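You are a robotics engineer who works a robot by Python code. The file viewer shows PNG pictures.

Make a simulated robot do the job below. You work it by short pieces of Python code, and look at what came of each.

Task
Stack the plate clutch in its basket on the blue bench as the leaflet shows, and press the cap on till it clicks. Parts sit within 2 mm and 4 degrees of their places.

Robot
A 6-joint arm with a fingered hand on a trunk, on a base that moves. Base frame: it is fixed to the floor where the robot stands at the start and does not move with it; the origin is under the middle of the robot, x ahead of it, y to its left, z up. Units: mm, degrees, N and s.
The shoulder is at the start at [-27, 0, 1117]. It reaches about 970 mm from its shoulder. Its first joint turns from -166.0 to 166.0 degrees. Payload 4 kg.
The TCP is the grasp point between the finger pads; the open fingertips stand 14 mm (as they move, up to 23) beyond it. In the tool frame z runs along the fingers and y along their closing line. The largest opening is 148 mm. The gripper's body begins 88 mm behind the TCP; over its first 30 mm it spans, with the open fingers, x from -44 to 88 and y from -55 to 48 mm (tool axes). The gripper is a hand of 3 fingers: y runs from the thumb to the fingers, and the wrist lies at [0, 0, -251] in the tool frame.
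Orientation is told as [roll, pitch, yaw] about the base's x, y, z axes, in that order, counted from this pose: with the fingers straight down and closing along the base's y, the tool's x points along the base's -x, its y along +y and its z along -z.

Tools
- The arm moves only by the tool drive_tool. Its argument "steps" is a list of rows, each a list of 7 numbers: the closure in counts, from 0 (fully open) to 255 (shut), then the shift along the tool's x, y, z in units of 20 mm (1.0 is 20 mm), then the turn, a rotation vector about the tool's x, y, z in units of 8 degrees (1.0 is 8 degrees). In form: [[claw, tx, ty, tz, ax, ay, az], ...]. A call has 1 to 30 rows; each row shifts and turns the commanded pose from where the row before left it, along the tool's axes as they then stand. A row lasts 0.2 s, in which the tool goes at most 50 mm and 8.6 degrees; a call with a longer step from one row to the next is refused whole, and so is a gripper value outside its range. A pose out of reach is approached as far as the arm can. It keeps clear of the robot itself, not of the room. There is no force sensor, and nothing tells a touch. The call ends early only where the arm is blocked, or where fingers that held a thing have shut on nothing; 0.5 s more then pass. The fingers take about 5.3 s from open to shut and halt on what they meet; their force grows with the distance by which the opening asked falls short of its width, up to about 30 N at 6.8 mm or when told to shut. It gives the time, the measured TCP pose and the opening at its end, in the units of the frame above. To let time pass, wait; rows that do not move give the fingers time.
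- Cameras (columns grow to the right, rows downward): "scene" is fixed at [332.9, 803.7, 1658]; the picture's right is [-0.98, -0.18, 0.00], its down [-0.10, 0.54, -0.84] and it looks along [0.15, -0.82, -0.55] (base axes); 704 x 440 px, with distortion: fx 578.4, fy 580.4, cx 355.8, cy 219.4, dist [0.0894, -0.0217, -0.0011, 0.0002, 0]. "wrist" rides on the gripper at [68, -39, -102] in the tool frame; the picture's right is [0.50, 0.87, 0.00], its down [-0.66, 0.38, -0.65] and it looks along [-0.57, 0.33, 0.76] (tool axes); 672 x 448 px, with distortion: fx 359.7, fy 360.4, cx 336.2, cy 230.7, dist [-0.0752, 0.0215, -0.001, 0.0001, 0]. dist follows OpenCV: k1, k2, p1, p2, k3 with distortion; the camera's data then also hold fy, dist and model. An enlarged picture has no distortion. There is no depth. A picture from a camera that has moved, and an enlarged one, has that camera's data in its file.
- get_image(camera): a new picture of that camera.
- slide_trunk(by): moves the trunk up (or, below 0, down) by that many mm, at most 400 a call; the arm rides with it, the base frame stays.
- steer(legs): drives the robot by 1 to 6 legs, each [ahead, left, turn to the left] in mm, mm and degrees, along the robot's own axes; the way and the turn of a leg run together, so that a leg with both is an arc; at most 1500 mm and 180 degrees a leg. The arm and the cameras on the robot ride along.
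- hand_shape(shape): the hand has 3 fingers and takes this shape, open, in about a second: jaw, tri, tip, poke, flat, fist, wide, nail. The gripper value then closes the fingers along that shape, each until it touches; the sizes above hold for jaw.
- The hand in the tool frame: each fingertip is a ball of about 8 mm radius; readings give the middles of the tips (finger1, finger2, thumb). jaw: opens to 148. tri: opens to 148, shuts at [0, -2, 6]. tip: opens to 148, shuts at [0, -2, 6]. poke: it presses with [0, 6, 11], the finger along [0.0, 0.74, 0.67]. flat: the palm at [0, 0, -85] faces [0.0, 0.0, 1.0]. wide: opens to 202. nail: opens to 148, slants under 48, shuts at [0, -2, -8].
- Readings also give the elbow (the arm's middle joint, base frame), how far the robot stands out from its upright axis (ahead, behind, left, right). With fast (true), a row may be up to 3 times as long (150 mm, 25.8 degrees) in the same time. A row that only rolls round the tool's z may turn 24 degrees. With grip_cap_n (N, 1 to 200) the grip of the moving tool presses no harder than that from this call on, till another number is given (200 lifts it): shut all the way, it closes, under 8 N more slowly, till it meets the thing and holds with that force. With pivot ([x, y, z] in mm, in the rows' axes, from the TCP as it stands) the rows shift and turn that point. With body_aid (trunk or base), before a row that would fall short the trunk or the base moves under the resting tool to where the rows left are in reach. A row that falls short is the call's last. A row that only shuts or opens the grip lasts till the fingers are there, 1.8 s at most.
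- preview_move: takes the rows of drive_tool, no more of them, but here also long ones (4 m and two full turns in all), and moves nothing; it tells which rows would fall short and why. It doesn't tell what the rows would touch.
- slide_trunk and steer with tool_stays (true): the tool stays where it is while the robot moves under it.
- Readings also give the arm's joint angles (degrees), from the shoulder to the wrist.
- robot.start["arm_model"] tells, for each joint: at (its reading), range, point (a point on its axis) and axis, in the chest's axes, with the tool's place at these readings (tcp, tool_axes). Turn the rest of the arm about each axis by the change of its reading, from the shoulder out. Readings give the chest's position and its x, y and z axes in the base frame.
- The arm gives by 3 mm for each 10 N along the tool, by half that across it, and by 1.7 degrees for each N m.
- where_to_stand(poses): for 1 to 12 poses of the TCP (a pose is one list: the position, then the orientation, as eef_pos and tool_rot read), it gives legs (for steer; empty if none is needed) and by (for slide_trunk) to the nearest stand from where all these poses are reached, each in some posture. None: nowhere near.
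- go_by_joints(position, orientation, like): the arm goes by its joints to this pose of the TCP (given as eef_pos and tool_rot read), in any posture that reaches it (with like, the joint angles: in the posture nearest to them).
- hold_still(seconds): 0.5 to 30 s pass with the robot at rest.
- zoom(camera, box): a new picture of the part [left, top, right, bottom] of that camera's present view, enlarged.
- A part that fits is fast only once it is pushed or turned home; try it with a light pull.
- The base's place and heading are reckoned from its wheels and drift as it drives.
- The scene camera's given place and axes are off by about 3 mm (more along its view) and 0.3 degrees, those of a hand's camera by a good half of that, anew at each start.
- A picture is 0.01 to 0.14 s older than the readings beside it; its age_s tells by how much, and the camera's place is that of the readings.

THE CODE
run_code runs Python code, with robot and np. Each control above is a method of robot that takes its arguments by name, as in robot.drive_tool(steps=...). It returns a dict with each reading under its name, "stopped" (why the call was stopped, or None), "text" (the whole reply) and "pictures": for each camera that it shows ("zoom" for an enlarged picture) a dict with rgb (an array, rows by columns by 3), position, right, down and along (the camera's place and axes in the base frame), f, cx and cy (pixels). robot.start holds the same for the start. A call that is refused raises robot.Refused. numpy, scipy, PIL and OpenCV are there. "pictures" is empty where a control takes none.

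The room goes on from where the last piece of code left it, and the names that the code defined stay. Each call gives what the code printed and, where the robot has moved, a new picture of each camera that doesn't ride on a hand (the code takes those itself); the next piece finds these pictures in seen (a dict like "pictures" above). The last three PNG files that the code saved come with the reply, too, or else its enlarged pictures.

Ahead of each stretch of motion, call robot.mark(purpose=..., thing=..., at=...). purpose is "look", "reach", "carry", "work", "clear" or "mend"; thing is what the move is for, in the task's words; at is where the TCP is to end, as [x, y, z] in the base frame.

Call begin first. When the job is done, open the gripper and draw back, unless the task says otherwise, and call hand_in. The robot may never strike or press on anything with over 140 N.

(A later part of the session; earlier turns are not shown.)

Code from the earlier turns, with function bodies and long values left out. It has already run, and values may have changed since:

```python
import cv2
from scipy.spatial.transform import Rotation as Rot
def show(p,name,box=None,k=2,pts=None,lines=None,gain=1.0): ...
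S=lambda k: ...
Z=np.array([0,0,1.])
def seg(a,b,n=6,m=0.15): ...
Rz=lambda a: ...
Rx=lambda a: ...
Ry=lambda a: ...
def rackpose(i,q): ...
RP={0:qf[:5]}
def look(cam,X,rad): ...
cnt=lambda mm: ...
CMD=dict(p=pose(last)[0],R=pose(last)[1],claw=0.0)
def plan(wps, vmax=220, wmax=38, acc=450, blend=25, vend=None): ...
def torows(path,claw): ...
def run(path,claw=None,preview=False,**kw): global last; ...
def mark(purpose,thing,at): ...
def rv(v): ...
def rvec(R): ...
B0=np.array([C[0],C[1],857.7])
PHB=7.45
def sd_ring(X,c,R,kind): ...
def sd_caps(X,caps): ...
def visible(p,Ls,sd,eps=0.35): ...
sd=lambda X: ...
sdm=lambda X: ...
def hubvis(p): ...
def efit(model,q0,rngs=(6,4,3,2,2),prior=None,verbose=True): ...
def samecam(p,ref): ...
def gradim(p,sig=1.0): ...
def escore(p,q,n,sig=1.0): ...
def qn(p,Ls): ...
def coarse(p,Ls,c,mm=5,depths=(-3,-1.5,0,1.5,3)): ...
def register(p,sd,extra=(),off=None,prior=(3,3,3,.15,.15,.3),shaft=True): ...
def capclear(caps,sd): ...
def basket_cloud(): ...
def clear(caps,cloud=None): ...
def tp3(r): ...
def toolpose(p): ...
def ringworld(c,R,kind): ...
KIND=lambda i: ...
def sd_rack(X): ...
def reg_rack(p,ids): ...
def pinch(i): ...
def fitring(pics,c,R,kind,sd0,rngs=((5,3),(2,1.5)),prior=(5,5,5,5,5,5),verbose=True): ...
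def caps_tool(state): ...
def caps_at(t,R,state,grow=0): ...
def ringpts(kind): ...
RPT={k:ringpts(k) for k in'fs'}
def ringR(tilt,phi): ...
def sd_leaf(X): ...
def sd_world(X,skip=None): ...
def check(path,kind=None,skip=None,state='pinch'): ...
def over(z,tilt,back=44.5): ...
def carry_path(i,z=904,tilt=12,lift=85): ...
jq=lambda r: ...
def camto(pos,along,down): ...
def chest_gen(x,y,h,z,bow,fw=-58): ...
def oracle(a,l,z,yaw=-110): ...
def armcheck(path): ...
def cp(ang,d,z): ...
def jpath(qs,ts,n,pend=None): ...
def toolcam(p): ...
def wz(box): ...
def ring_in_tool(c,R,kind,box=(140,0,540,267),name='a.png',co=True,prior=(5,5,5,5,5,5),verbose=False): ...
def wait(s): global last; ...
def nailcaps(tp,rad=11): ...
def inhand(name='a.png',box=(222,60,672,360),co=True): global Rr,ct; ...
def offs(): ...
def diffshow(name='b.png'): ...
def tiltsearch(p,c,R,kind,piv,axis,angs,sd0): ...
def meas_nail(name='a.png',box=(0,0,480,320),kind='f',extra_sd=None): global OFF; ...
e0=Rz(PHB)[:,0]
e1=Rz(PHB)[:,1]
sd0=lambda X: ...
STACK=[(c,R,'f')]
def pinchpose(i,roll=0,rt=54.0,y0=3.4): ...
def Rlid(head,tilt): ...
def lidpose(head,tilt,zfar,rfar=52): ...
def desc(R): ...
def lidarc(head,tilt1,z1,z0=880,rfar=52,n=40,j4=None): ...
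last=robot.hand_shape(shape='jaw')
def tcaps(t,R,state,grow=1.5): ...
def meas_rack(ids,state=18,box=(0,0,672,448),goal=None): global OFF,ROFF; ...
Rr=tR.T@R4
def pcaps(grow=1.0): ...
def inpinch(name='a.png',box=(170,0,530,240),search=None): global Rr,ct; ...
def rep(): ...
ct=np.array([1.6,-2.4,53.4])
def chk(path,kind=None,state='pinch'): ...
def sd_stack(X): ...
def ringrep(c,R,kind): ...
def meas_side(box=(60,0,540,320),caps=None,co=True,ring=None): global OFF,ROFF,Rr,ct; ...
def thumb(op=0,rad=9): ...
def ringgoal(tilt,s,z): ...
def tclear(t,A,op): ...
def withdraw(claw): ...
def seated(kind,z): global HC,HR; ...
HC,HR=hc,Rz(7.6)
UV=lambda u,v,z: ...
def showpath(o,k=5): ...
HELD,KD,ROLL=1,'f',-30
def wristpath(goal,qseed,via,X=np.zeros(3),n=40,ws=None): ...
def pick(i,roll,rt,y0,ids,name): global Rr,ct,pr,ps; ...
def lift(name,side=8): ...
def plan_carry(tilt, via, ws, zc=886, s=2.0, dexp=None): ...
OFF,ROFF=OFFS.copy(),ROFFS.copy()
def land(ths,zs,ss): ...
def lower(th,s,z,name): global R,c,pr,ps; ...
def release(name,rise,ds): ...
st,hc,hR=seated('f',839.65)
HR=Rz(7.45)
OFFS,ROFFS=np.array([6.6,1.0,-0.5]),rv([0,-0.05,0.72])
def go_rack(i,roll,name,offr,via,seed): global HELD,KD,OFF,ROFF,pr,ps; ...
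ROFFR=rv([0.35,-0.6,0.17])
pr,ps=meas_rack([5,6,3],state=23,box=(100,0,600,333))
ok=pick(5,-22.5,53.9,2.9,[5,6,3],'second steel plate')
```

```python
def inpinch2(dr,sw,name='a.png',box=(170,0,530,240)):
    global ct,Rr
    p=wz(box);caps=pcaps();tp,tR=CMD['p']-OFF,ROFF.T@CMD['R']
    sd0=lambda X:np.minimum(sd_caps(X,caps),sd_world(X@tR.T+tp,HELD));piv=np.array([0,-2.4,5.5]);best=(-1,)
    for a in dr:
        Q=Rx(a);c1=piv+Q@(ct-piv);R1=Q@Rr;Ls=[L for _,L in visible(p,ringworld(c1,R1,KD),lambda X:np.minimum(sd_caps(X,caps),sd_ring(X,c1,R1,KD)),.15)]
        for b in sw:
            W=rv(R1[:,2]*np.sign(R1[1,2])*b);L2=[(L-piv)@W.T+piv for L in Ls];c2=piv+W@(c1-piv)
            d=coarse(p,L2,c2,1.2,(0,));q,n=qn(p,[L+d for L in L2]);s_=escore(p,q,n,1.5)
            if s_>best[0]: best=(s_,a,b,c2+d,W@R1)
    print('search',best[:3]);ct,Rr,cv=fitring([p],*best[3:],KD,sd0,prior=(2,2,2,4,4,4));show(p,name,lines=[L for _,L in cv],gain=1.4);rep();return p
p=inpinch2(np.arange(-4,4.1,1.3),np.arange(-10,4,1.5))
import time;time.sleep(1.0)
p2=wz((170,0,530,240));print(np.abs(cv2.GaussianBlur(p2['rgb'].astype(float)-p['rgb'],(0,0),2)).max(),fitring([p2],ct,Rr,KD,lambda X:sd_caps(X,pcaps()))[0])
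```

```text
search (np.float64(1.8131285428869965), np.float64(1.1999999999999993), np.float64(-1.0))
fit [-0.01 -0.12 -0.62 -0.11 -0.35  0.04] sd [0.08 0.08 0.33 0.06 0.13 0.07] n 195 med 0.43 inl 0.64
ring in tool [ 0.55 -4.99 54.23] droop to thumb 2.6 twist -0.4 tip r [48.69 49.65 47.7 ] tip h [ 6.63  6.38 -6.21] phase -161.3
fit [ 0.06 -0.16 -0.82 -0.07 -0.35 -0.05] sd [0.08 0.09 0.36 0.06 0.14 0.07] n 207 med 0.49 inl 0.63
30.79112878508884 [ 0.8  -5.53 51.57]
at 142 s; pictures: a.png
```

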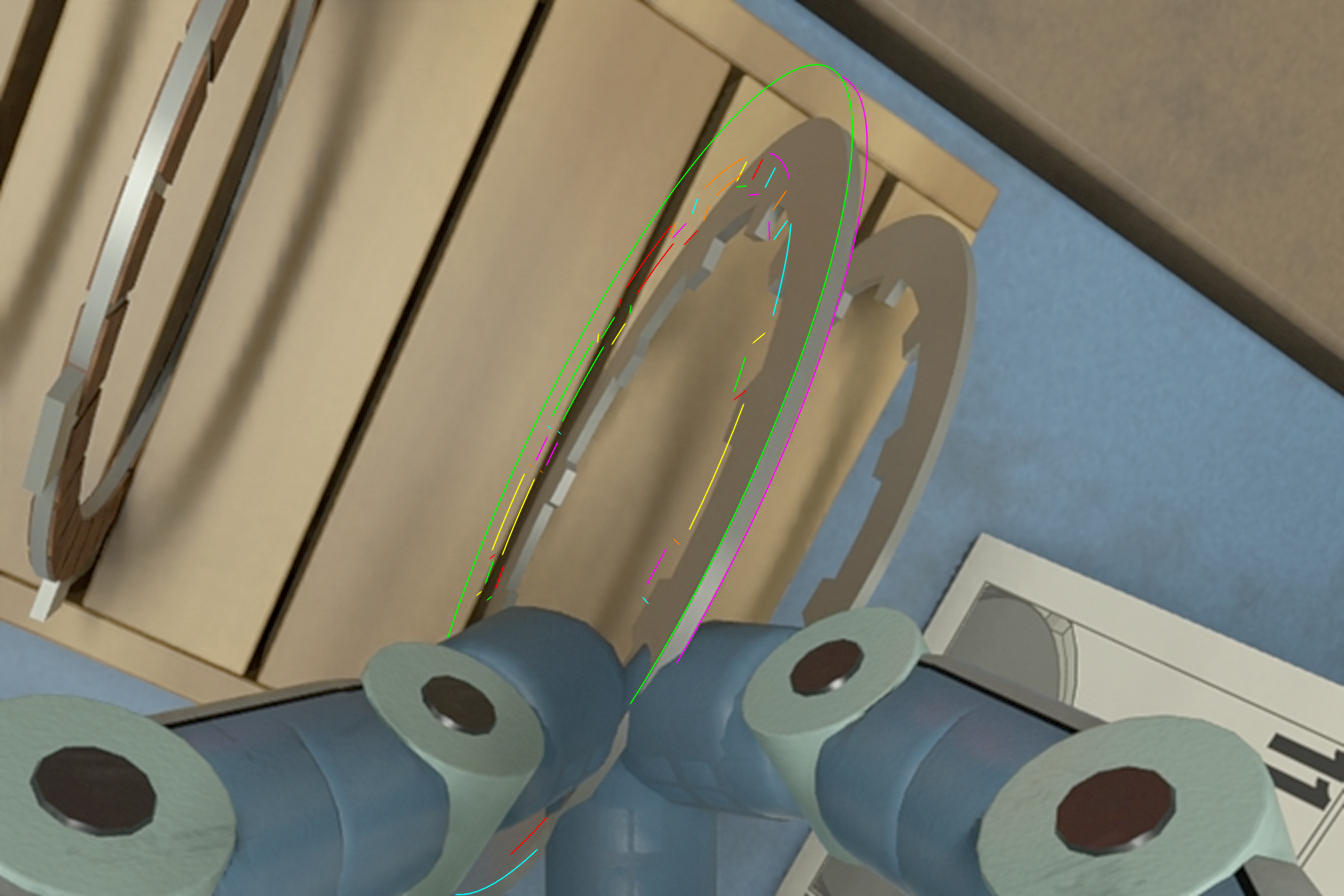

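```python
tp,tR=toolpose(pr);c_,R_=rackpose(5,RP[5]);ct=(c_-tp)@tR;Rr=tR.T@R_;piv=np.array([0,-2.4,5.5]);W=Ry(-5.5)@Rx(0.6);ct=piv+W@(ct-piv);Rr=W@Rr
p=inpinch();
tp,tR=CMD['p']-OFF,ROFF.T@CMD['R'];ps=S(look('scene',tp+45*tR[:,2],70));cw=[(tp+tR@a,tp+tR@b,r) for a,b,r in pcaps()]
sd0=lambda X:np.minimum(sd_caps(X,cw),sd_rack(X));c_=tp+tR@ct;R_=tR@Rr
c_=c_+coarse(ps,[L for _,L in visible(ps,ringworld(c_,R_,'s'),lambda X:np.minimum(sd0(X),sd_ring(X,c_,R_,'s')),.15)],c_,3,(0,))
c_,R_,cv=fitring([ps],c_,R_,'s',sd0,prior=(1,1,1,3,3,3));print((c_-tp)@tR,rvec(tR.T@R_@Rr.T));show(ps,'b.png',lines=[L for _,L in cv],gain=1.3)
```

```text
fit [ 0.4  -0.25 -0.85 -0.26 -0.08  0.21] sd [0.11 0.09 0.33 0.06 0.09 0.07] n 267 med 0.68 inl 0.52
ring in tool [-3.75 -3.53 51.4 ] droop to thumb 0.4 twist -1.0 tip r [46.2  46.19 45.24] tip h [ 6.92  6.8  -5.89] phase -159.2
fit [ 0.16 -0.35 -0.32  0.1  -0.04  0.  ] sd [0.27 0.54 0.48 0.08 0.05 0.06] n 470 med 0.23 inl 0.88
[-3.89 -2.25 54.54] [-0.92  2.12 -0.67]
at 142 s; pictures: a.png, b.png
```

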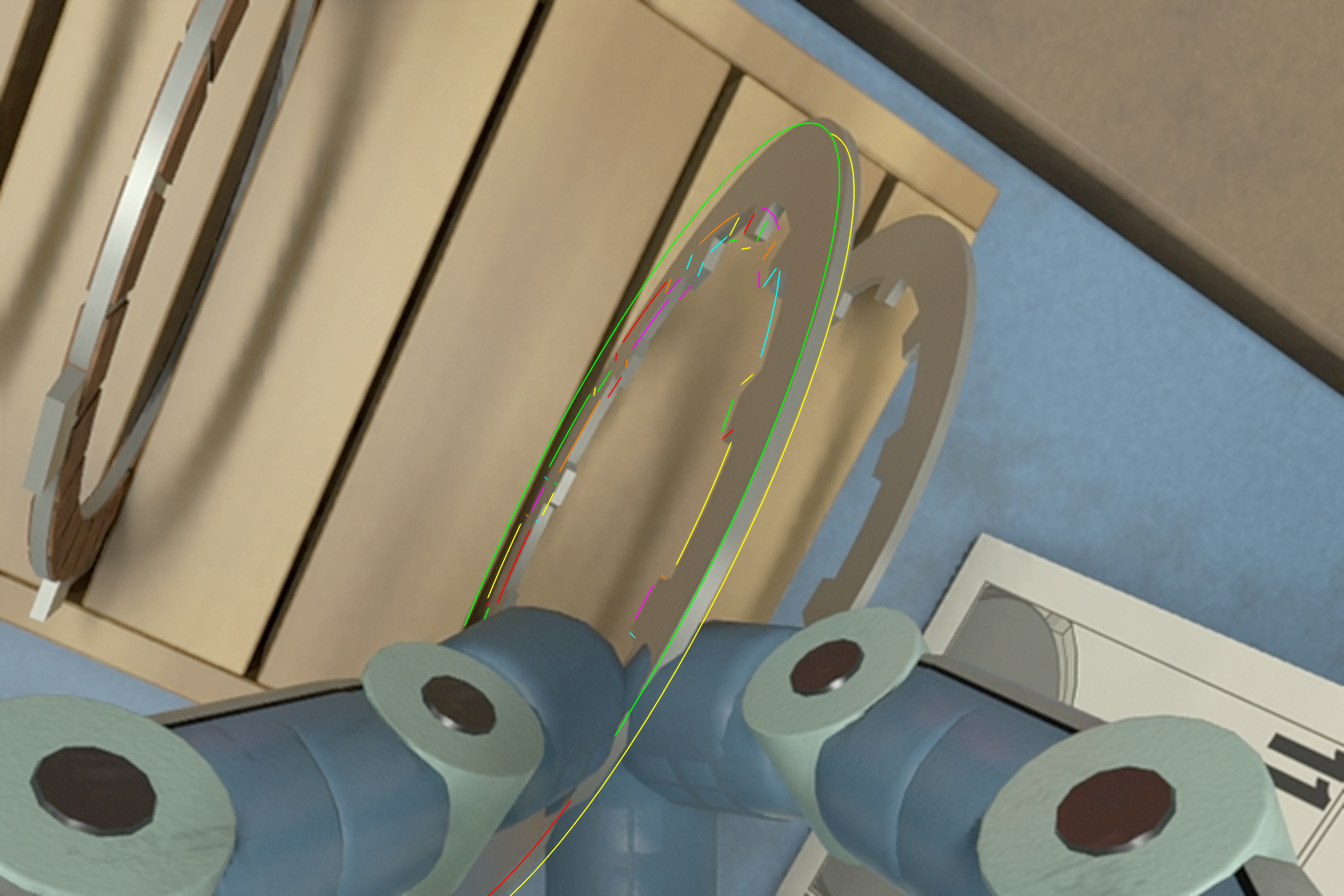

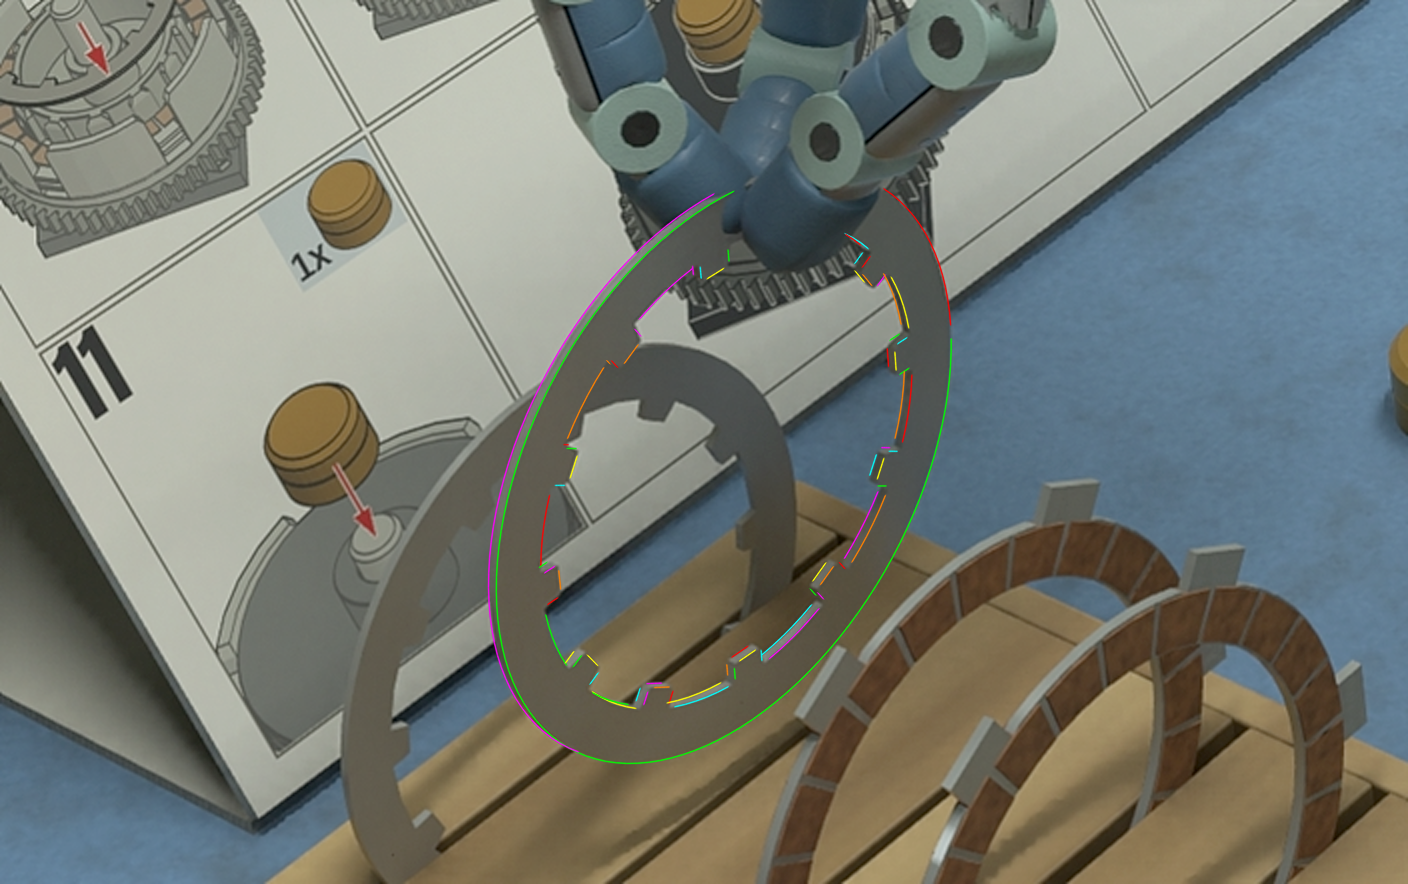

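```python
ct=(c_-tp)@tR;Rr=tR.T@R_;ct,Rr,cv=fitring([p],ct,Rr,'s',lambda X:sd_caps(X,pcaps()),rngs=((3,2),(2,1.5)),prior=(1,1,1,1,1,1));rep()
def plan_carry(tilt,via,ws=([0,.3,.6,1],[0,.22,.55,1]),zc=886,s=2.0,dexp=6):
    piv=np.array([0,-2.4,5.]);cexp=piv+Rx(dexp)@(ct-piv);per=60 if KD=='f' else 30
    A=Rlid(PHB,tilt);R_=A@Rx(dexp)@Rr;n=R_[:,2]*np.sign(R_[2,2]);x=Rot.align_vectors([Z],[n])[0].as_matrix()@R_[:,0]
    ph=(np.degrees(np.arctan2(x[1],x[0]))-PHB-(15 if KD=='s' else 0)+per/2)%per-per/2
    A=rv(tilt*e1)@Rlid(PHB-ph,0);t=np.r_[B0[:2],zc]+s*e0-A@cexp;g=(t+OFFS,ROFFS@A)
    o=wristpath(g,[62,47,134,-58,-79,-1],[(a,b+OFF) for a,b in via],X=ct,ws=ws);showpath(o)
    path=plan([a[:2] for a in o],vmax=125,wmax=26,acc=250,blend=4);chk(path,KD)
    m=min(sd_world((((RPT[KD]@Rr.T+ct-piv)@Rx(d).T+piv))@(ROFF.T@B).T+a-OFF).min() for a,B in path for d in(0,dexp));print('least',m)
    txt=robot.preview_move(steps=torows(path,255)[:30])['text'];assert 'every row' in txt and m>7,txt
    return path
path=plan_carry(13.5,[(0.3,UV(720,150,926)),(0.6,UV(672,85,922))])
mark('carry','second steel plate',path[-1][0]);run(path)
OFF,ROFF=OFFS.copy(),ROFFS.copy()
p=inpinch2(np.arange(2,11.1,1.3),np.arange(-3,4.6,1.5))
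c,R,pr,ps=meas_side()
land((17,18.5,20),(862,860.5,859),(1.5,2,2.5,3,3.5))
```

```text
fit [ 0.01  0.02  0.02  0.01  0.04 -0.  ] sd [0.07 0.07 0.27 0.04 0.1  0.05] n 319 med 0.24 inl 0.88
ring in tool [-3.29 -1.97 53.96] droop to thumb -0.3 twist -0.3 tip r [48.53 48.68 47.84] tip h [ 6.09  5.84 -6.79] phase -161.4
[728. 185. 971.] [-19.7  82.   14. ] [ 31.  35.  81.  23.  51. -12.]
[712. 160. 978.] [-19.   74.2   5.1] [29. 28. 94. 14. 36. -7.]
[690. 135. 975.] [-19.5  65.3  -1.5] [ 28.  22. 108.   3.  19.   1.]
[658. 105. 969.] [-19.2  55.2  -3.6] [ 31.  17. 123. -11.  -2.  11.]
[633.  82. 962.] [-15.3  46.3  -1.6] [ 37.  17. 134. -24. -23.  18.]
[614.  63. 950.] [-8.1 38.3  1.1] [ 46.  22. 139. -38. -43.  18.]
[599.  46. 931.] [ 1.4 28.4  2.5] [ 57.  33. 139. -51. -64.  11.]
[588.  33. 904.] [11.7 13.4  0.8] [ 65.  50. 131. -65. -85.  -0.]
hand  [33.6 36.9 37.3 45.5 54.  60.9 66.4 70.8 73.6 69.8 65.7 61.5 56.7 50.9 44.5 37.6 30.4 23.  23.1 19.3 15.  14.6]
plate [13.6 16.  20.3 25.1 28.4 29.3 31.1 27.6 24.9 28.2 24.1 23.3 23.7 23.1 21.8 20.4 19.2 18.3 17.9 17.8 17.9 18.1]
least 7.83097391303977
rows 22 t 146.9 pos [ 561.2 -192.9  906.4] err [-1.34  0.73  1.43] rot err [-0.02  0.38 -0.43] open 0.9 [[4.9, 3.9, 6.1], [-7.4, 4.5, 5.1], [0.4, -9.0, 6.3]]
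search (np.float64(2.6085475983358366), np.float64(7.199999999999999), np.float64(3.0))
fit [ 0.02 -0.03 -0.12 -0.01 -0.1   0.02] sd [0.06 0.06 0.24 0.05 0.09 0.05] n 299 med 0.24 inl 0.93
ring in tool [-1.72 -8.23 54.12] droop to thumb 7.3 twist -0.4 tip r [49.62 50.56 47.38] tip h [ 5.87  6.42 -6.86] phase -163.7
fit [ 0.16 -0.04 -0.06  0.01 -0.01  0.05] sd [0.27 0.1  0.07 0.05 0.05 0.09] n 353 med 0.24 inl 0.78
tool [ 556.69 -194.52  905.86] [10.9 13.7  1. ] OFF [ 5.84  0.9  -0.89] ROFF [-0.12 -0.35  0.78] woff [ 1.39  2.5  -0.31]
ring: fwd 2.86 side 2.01 z 884.97 tilt 21.1 roll -0.1 phase err 2.24
fit [ 0.01 -0.01 -0.01  0.01  0.02  0.04] sd [0.03 0.04 0.02 0.04 0.04 0.06] n 786 med 0.25 inl 0.89
ring: fwd 2.54 side 2.15 z 884.89 tilt 21.2 roll -0.1 phase err 2.35
ring in tool [-1.56 -8.39 53.84] droop to thumb 7.4 twist -0.4 tip r [49.36 50.33 47.11] tip h [ 6.01  6.56 -6.73] phase -163.8
17 862 [0.5 1.  1.5 1.3 1. ] thumb 1.5 open -0.3 low 845.3 845.3
17 860.5 [0.5 1.  1.5 1.3 1. ] thumb 0.6 open -1.1 low 843.8 843.8
17 859 [0.5 1.  1.1 0.9 0.7] thumb -0.2 open -1.7 low 842.3 842.3
18.5 862 [0.2 0.7 1.2 1.4 1.1] thumb 2.4 open 0.7 low 844.0 844.0
18.5 860.5 [0.2 0.7 1.2 1.1 0.9] thumb 1.6 open -0.2 low 842.5 842.5
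18.5 859 [0.2 0.6 0.6 0.6 0.6] thumb 0.7 open -0.9 low 841.0 841.0
20 862 [-0.1  0.3  0.8  1.3  1.3] thumb 3.4 open 1.6 low 842.6 842.6
20 860.5 [-0.1  0.3  0.7  0.7  0.7] thumb 2.5 open 0.8 low 841.1 841.1
20 859 [-0.8 -0.8 -0.8 -0.8 -0.8] thumb 1.7 open -0.0 low 839.6 839.6
at 147 s; pictures: scene, a.png, b.png
```

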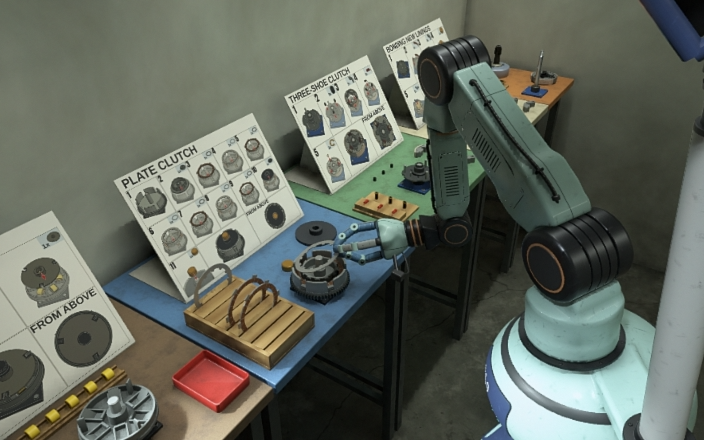

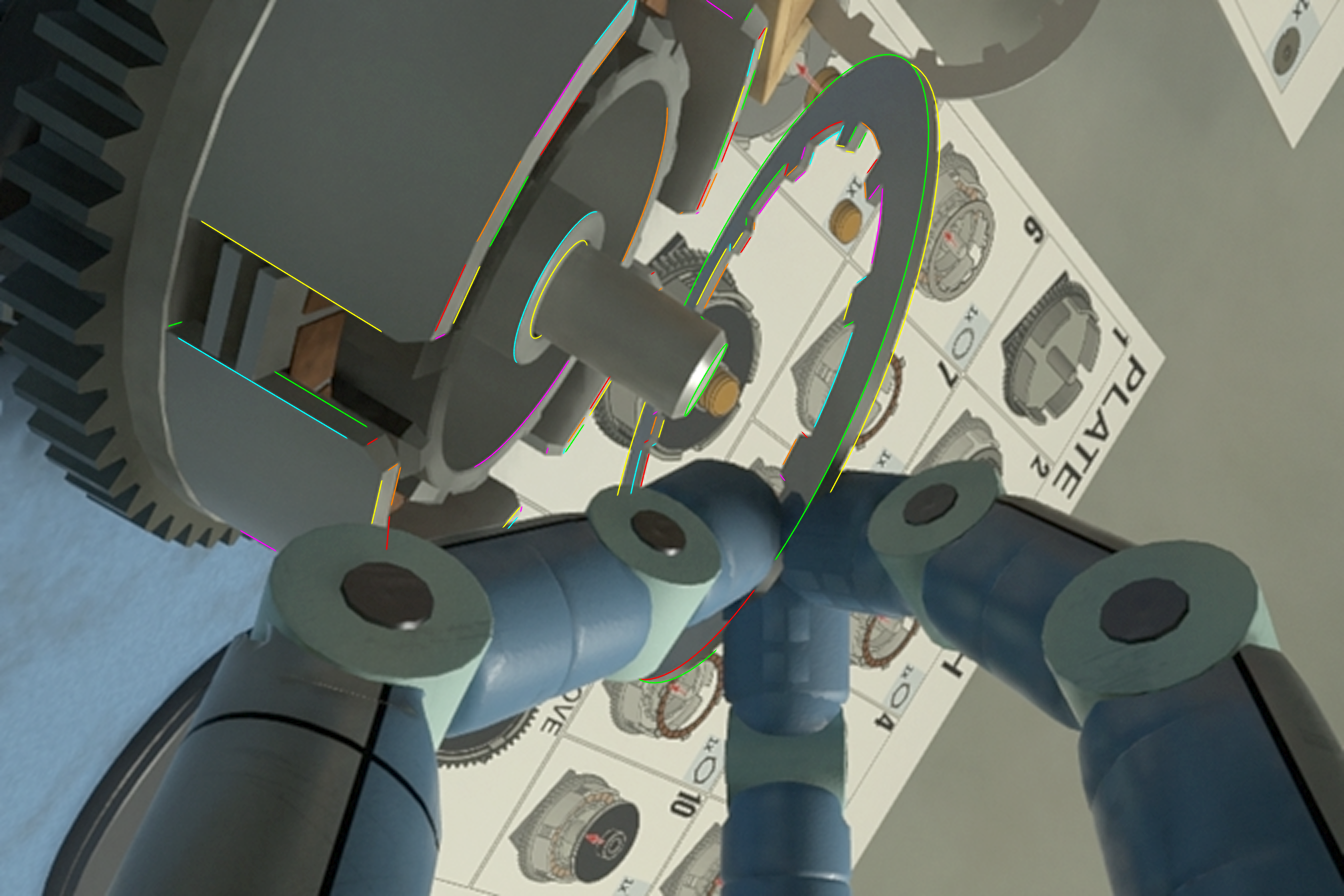

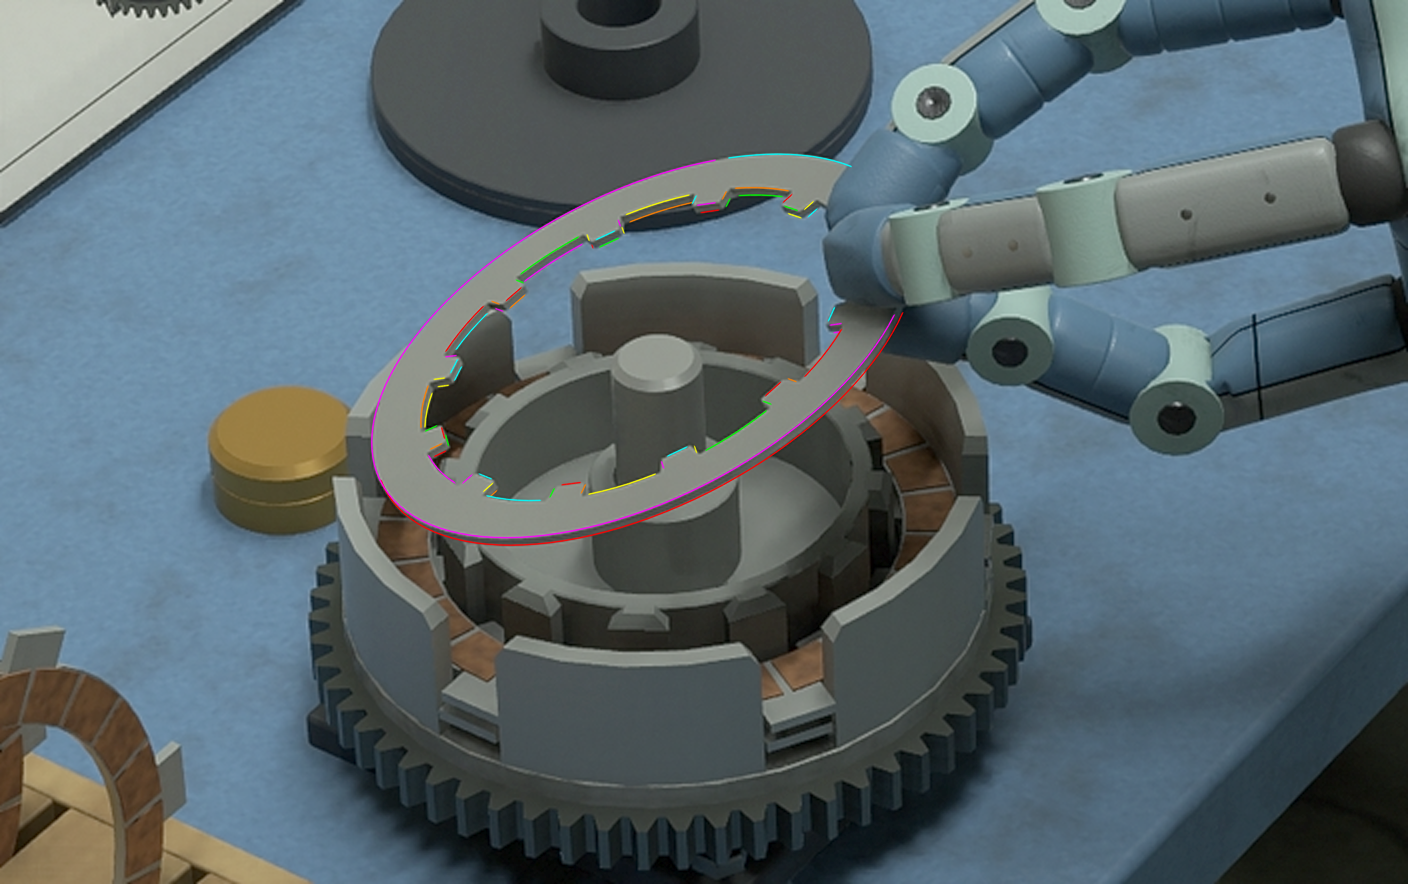

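```python
lower(19,2.8,861.7,'second steel plate')
```

```text
hand  [12.9  9.3  6.5  5.   2.7  0.8]
plate [5.2 3.3 2.3 1.7 1.4 1.3]
rows 6 t 148.4 pos [ 561.1 -194.4  880.9] err [-0.9  -0.81  1.03] rot err [-0.29  0.28 -0.27] open 0.9 [[4.9, 3.9, 6.1], [-6.8, 3.9, 5.5], [0.4, -9.0, 6.3]]
fit [ 0.01  0.14 -0.01 -0.02  0.    0.15] sd [0.28 0.18 0.05 0.07 0.04 0.22] n 161 med 0.26 inl 0.76
tool [ 556.7  -194.93  880.87] [ 9.  11.6 -0.4] OFF [ 5.3   1.34 -1.  ] ROFF [ 0.29 -0.27  0.6 ] woff [ 3.98  3.83 -0.86]
ring: fwd 3.29 side -0.48 z 861.84 tilt 19.0 roll 0.5 phase err 0.11
fit [-0.02 -0.02 -0.03  0.01  0.06  0.01] sd [0.04 0.04 0.03 0.05 0.05 0.06] n 600 med 0.24 inl 0.86
ring: fwd 2.59 side -0.56 z 861.02 tilt 19.8 roll 0.2 phase err -0.04
ring in tool [-1.61 -9.33 53.32] droop to thumb 8.2 twist -0.7 tip r [49.07 49.48 46.63] tip h [ 6.29  6.35 -6.39] phase -163.7
clear 0.8259493305409222 -1.2329589608034128
at 148 s; pictures: scene, a.png, b.png
```

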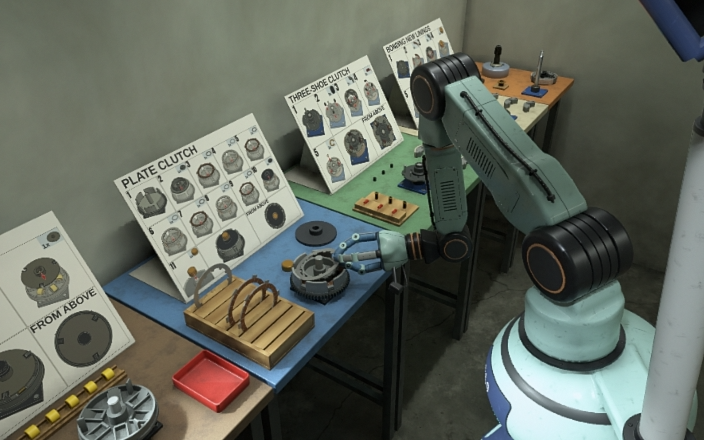

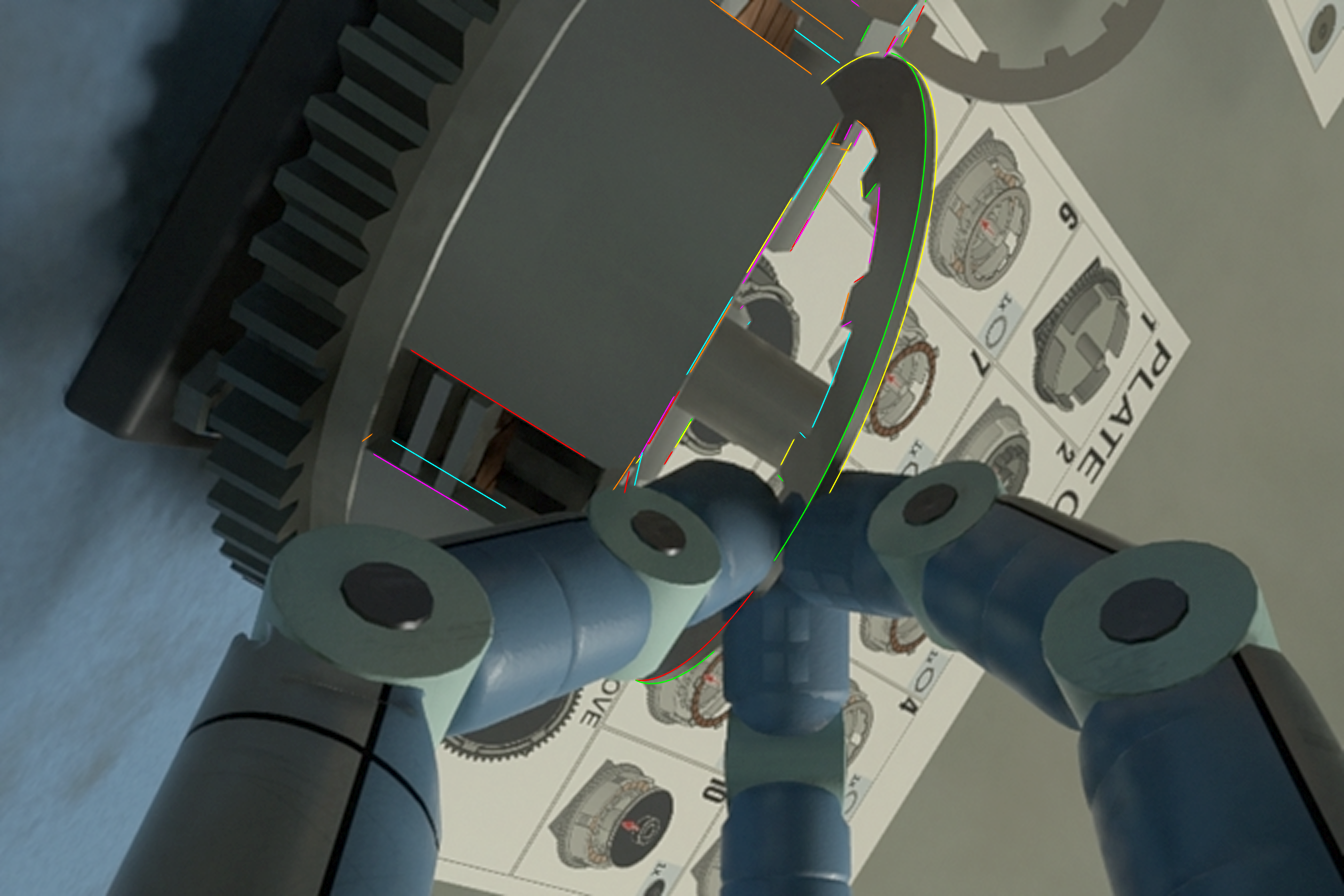

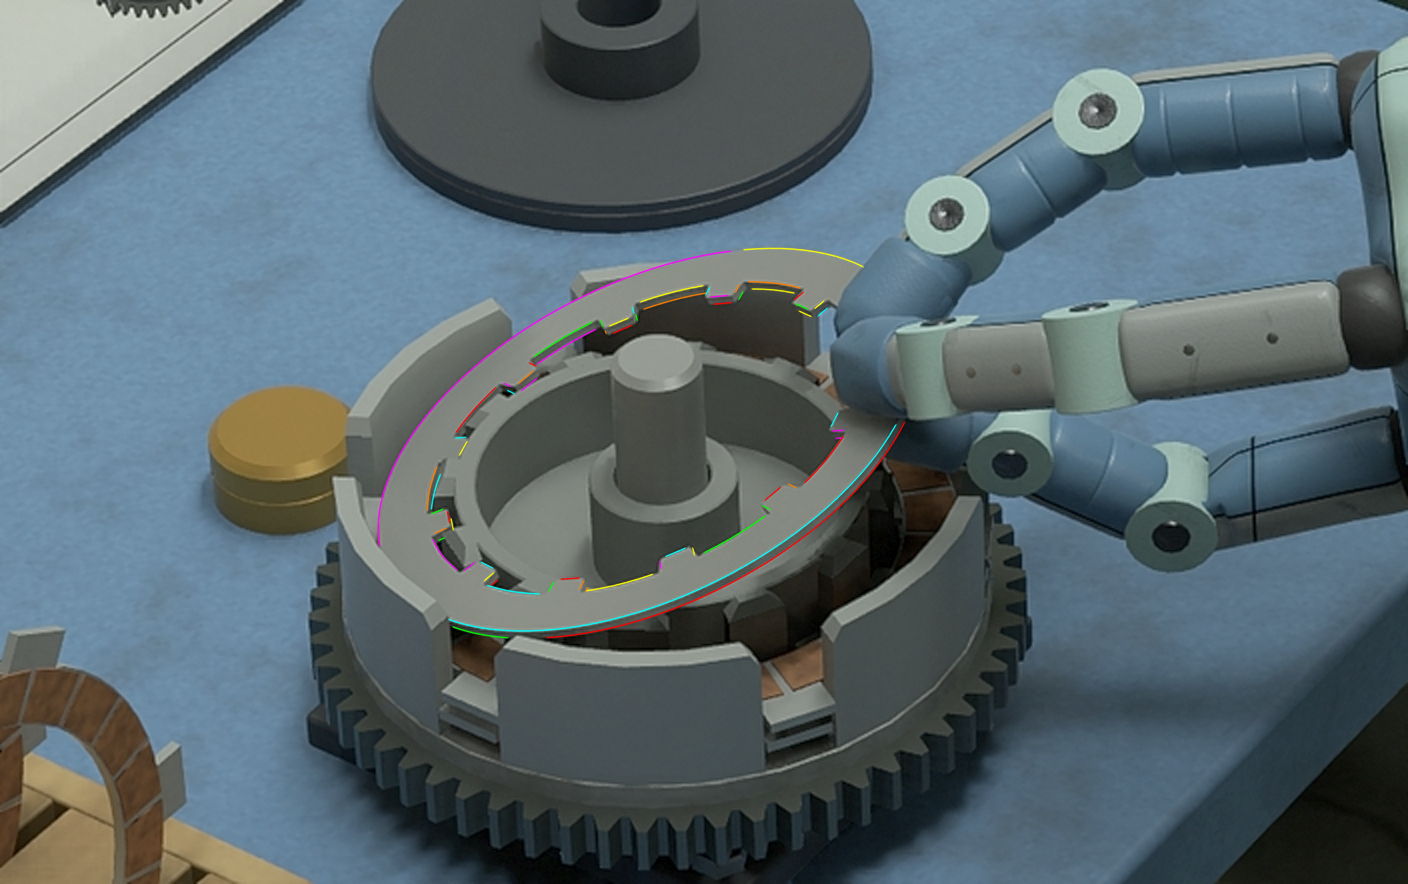

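```python
release('second steel plate',1.6,(2,6,13,28,40,45))
st,hc,hR=seated('s',842.05)
```

```text
rows 8 t 150.5 pos [ 517.2 -198.3  881.4] err [-0.18  1.12  1.73] rot err [-0.29  0.28 -0.37] open 13.7 [[12.6, 6.9, 4.9], [-12.0, 7.3, 6.1], [0.1, -14.6, 5.7]]
fit [ 0.03  0.01 -0.01 -0.1  -0.17  0.39] sd [0.15 0.38 0.29 0.15 0.22 0.3 ] n 96 med 0.32 inl 0.74
ring: fwd 0.88 side 0.45 z 842.02 tilt -2.7 roll 0.3 phase err 0.57
hub [-0.14 -0.44 -5.1 ] [-0.01  0.02  5.83]
at 150 s; pictures: scene, a.png, b.png, c.png
```

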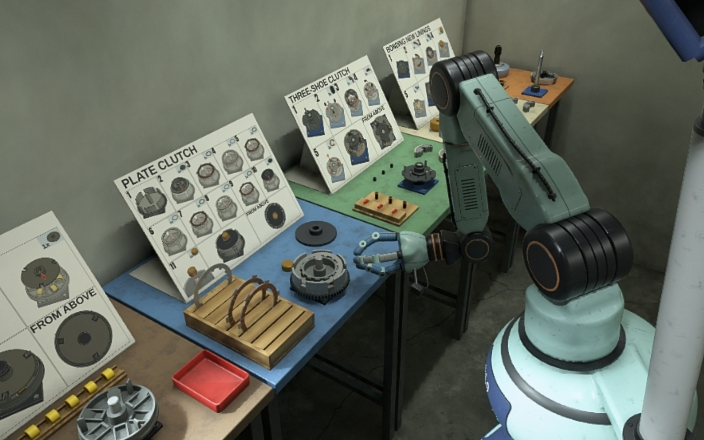

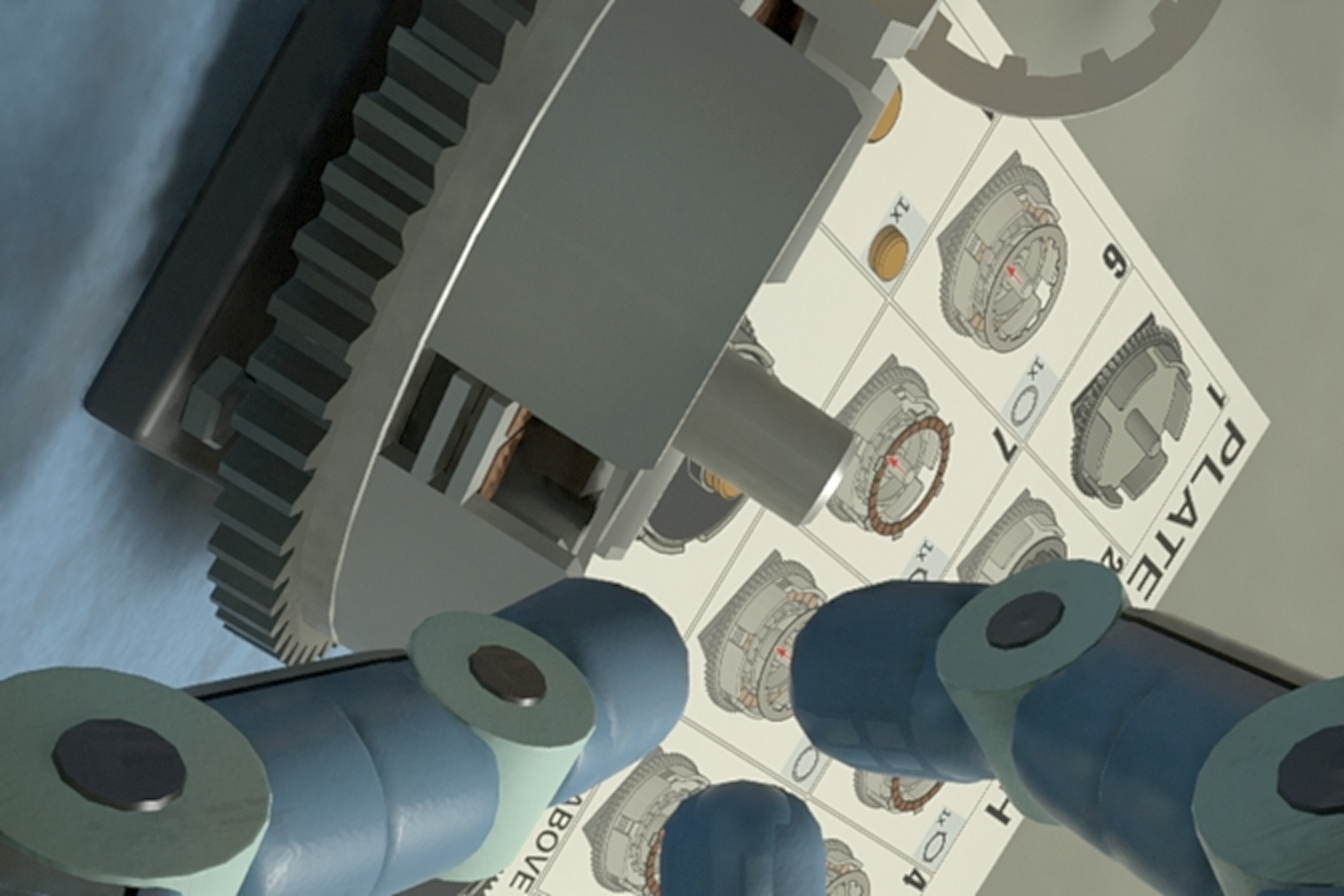

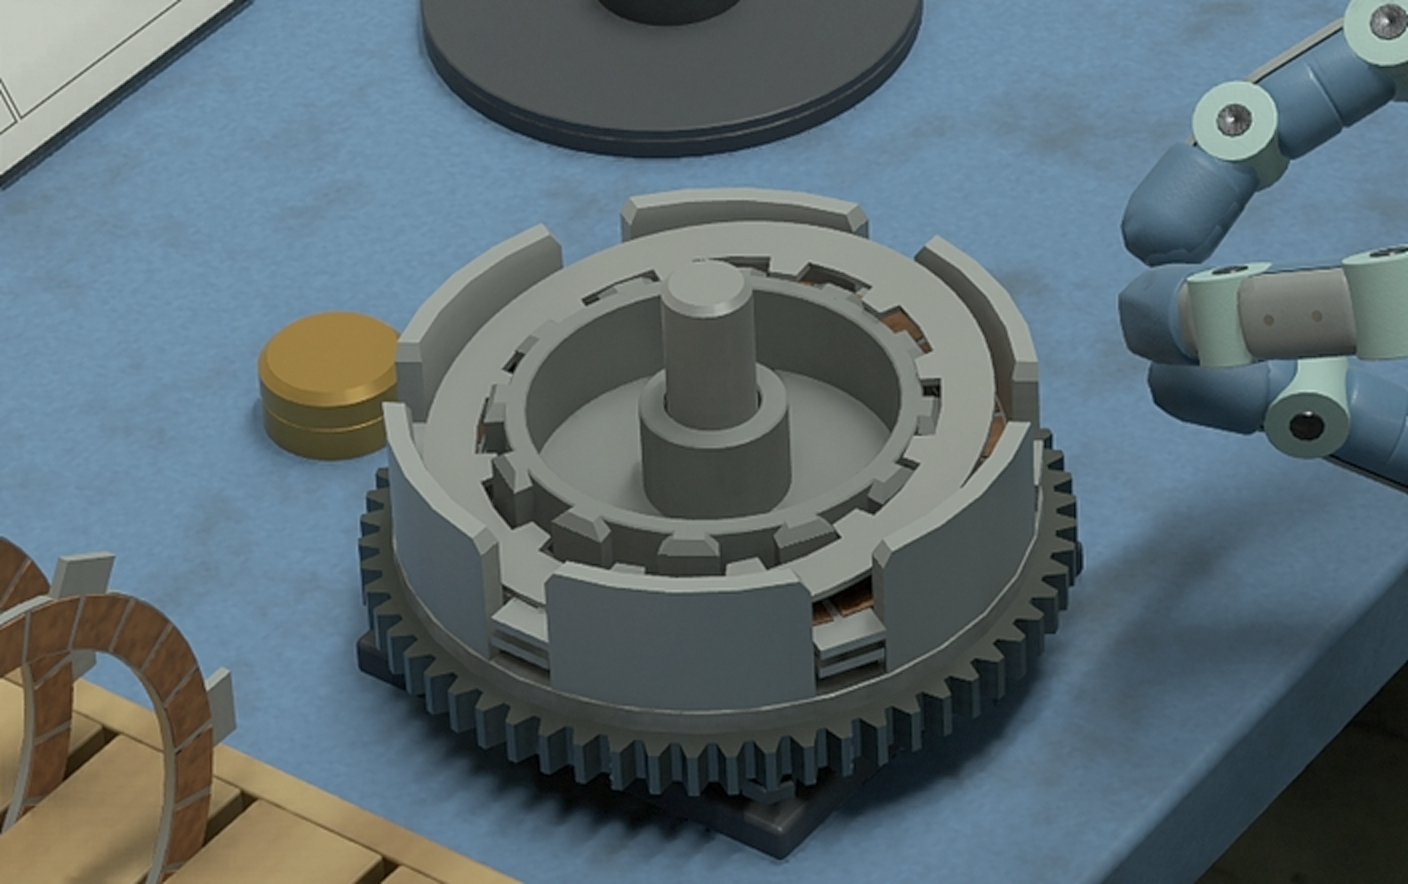

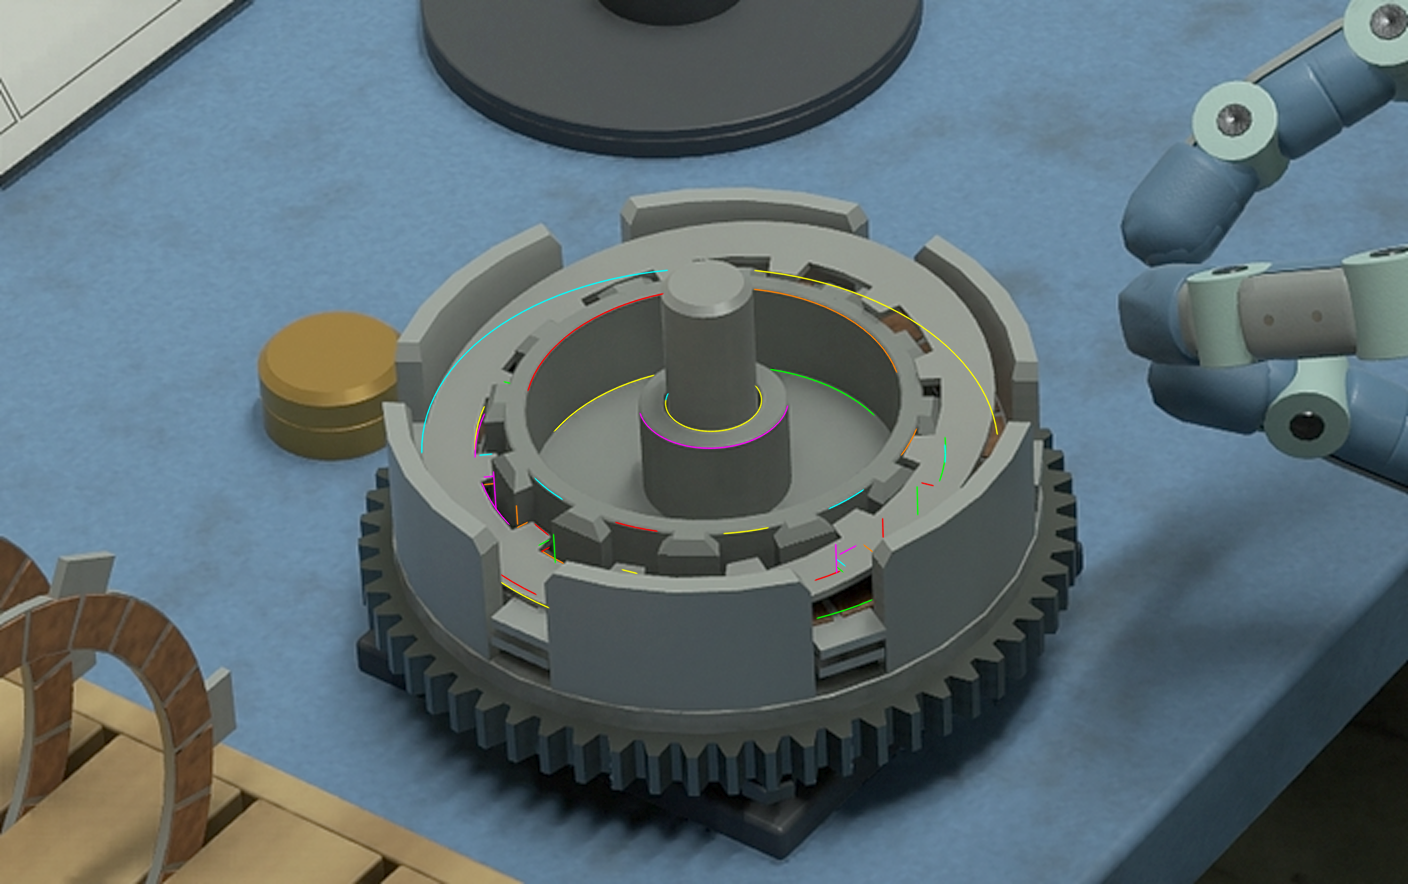

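```python
ps=S(look('scene',B0-8*Z,58))
def hung(ps,kind,zc,tilt):
    best=(-1,)
    for az in range(0,360,15):
        d=Rz(az)[:,0];R_=rv(-tilt*np.cross(Z,d))@(HR@Rz(15) if kind=='s' else Rz(PHB));c_=np.r_[HC[:2],zc]-1.2*d
        Ls=[L for _,L in visible(ps,ringworld(c_,R_,kind),lambda X:np.minimum(sd_stack(X),sd_ring(X,c_,R_,kind)),.15)]
        dd=coarse(ps,Ls,c_,1.5,(0,));s_=escore(ps,*qn(ps,[L+dd for L in Ls]),1.5)
        if s_>best[0]: best=(s_,az,c_+dd,R_)
    print(best[:2]);return fitring([ps],*best[2:],kind,sd_stack,rngs=((5,3),(3,2),(2,1.5)),prior=(2,2,.3,3,3,3))
c,R,cv=hung(ps,'s',848.7,7.1);ringrep(c,R,'s');show(ps,'b.png',lines=[L for _,L in cv],gain=1.3)
X=RPT['s']@R.T+c;print('lowest',X[:,2].min())
for k in range(12):
    T=c+R@Rz(30*k)@np.array([40,0,-1.])-HC;print(round(np.degrees(np.arctan2(T[1],T[0]))%360,1),round(np.hypot(*T[:2]),2),round(T[2],2))
```

```text
(np.float64(3.422120228161507), 225)
fit [ 0.02 -0.06 -0.06  0.   -0.01 -0.02] sd [0.1  0.35 0.28 0.08 0.09 0.09] n 364 med 0.24 inl 0.84
ring: fwd 0.89 side 0.63 z 848.82 tilt 5.9 roll 5.6 phase err -0.18
lowest 840.1885927105272
22.5 40.59 -9.74
52.0 40.54 -10.44
81.6 40.43 -9.62
111.2 40.23 -7.5
140.9 39.83 -4.65
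171.0 39.28 -1.83
201.6 38.79 0.19
232.6 38.66 0.89
263.5 38.99 0.07
293.8 39.6 -2.05
323.6 40.19 -4.9
353.0 40.52 -7.71
at 150 s; pictures: b.png
```

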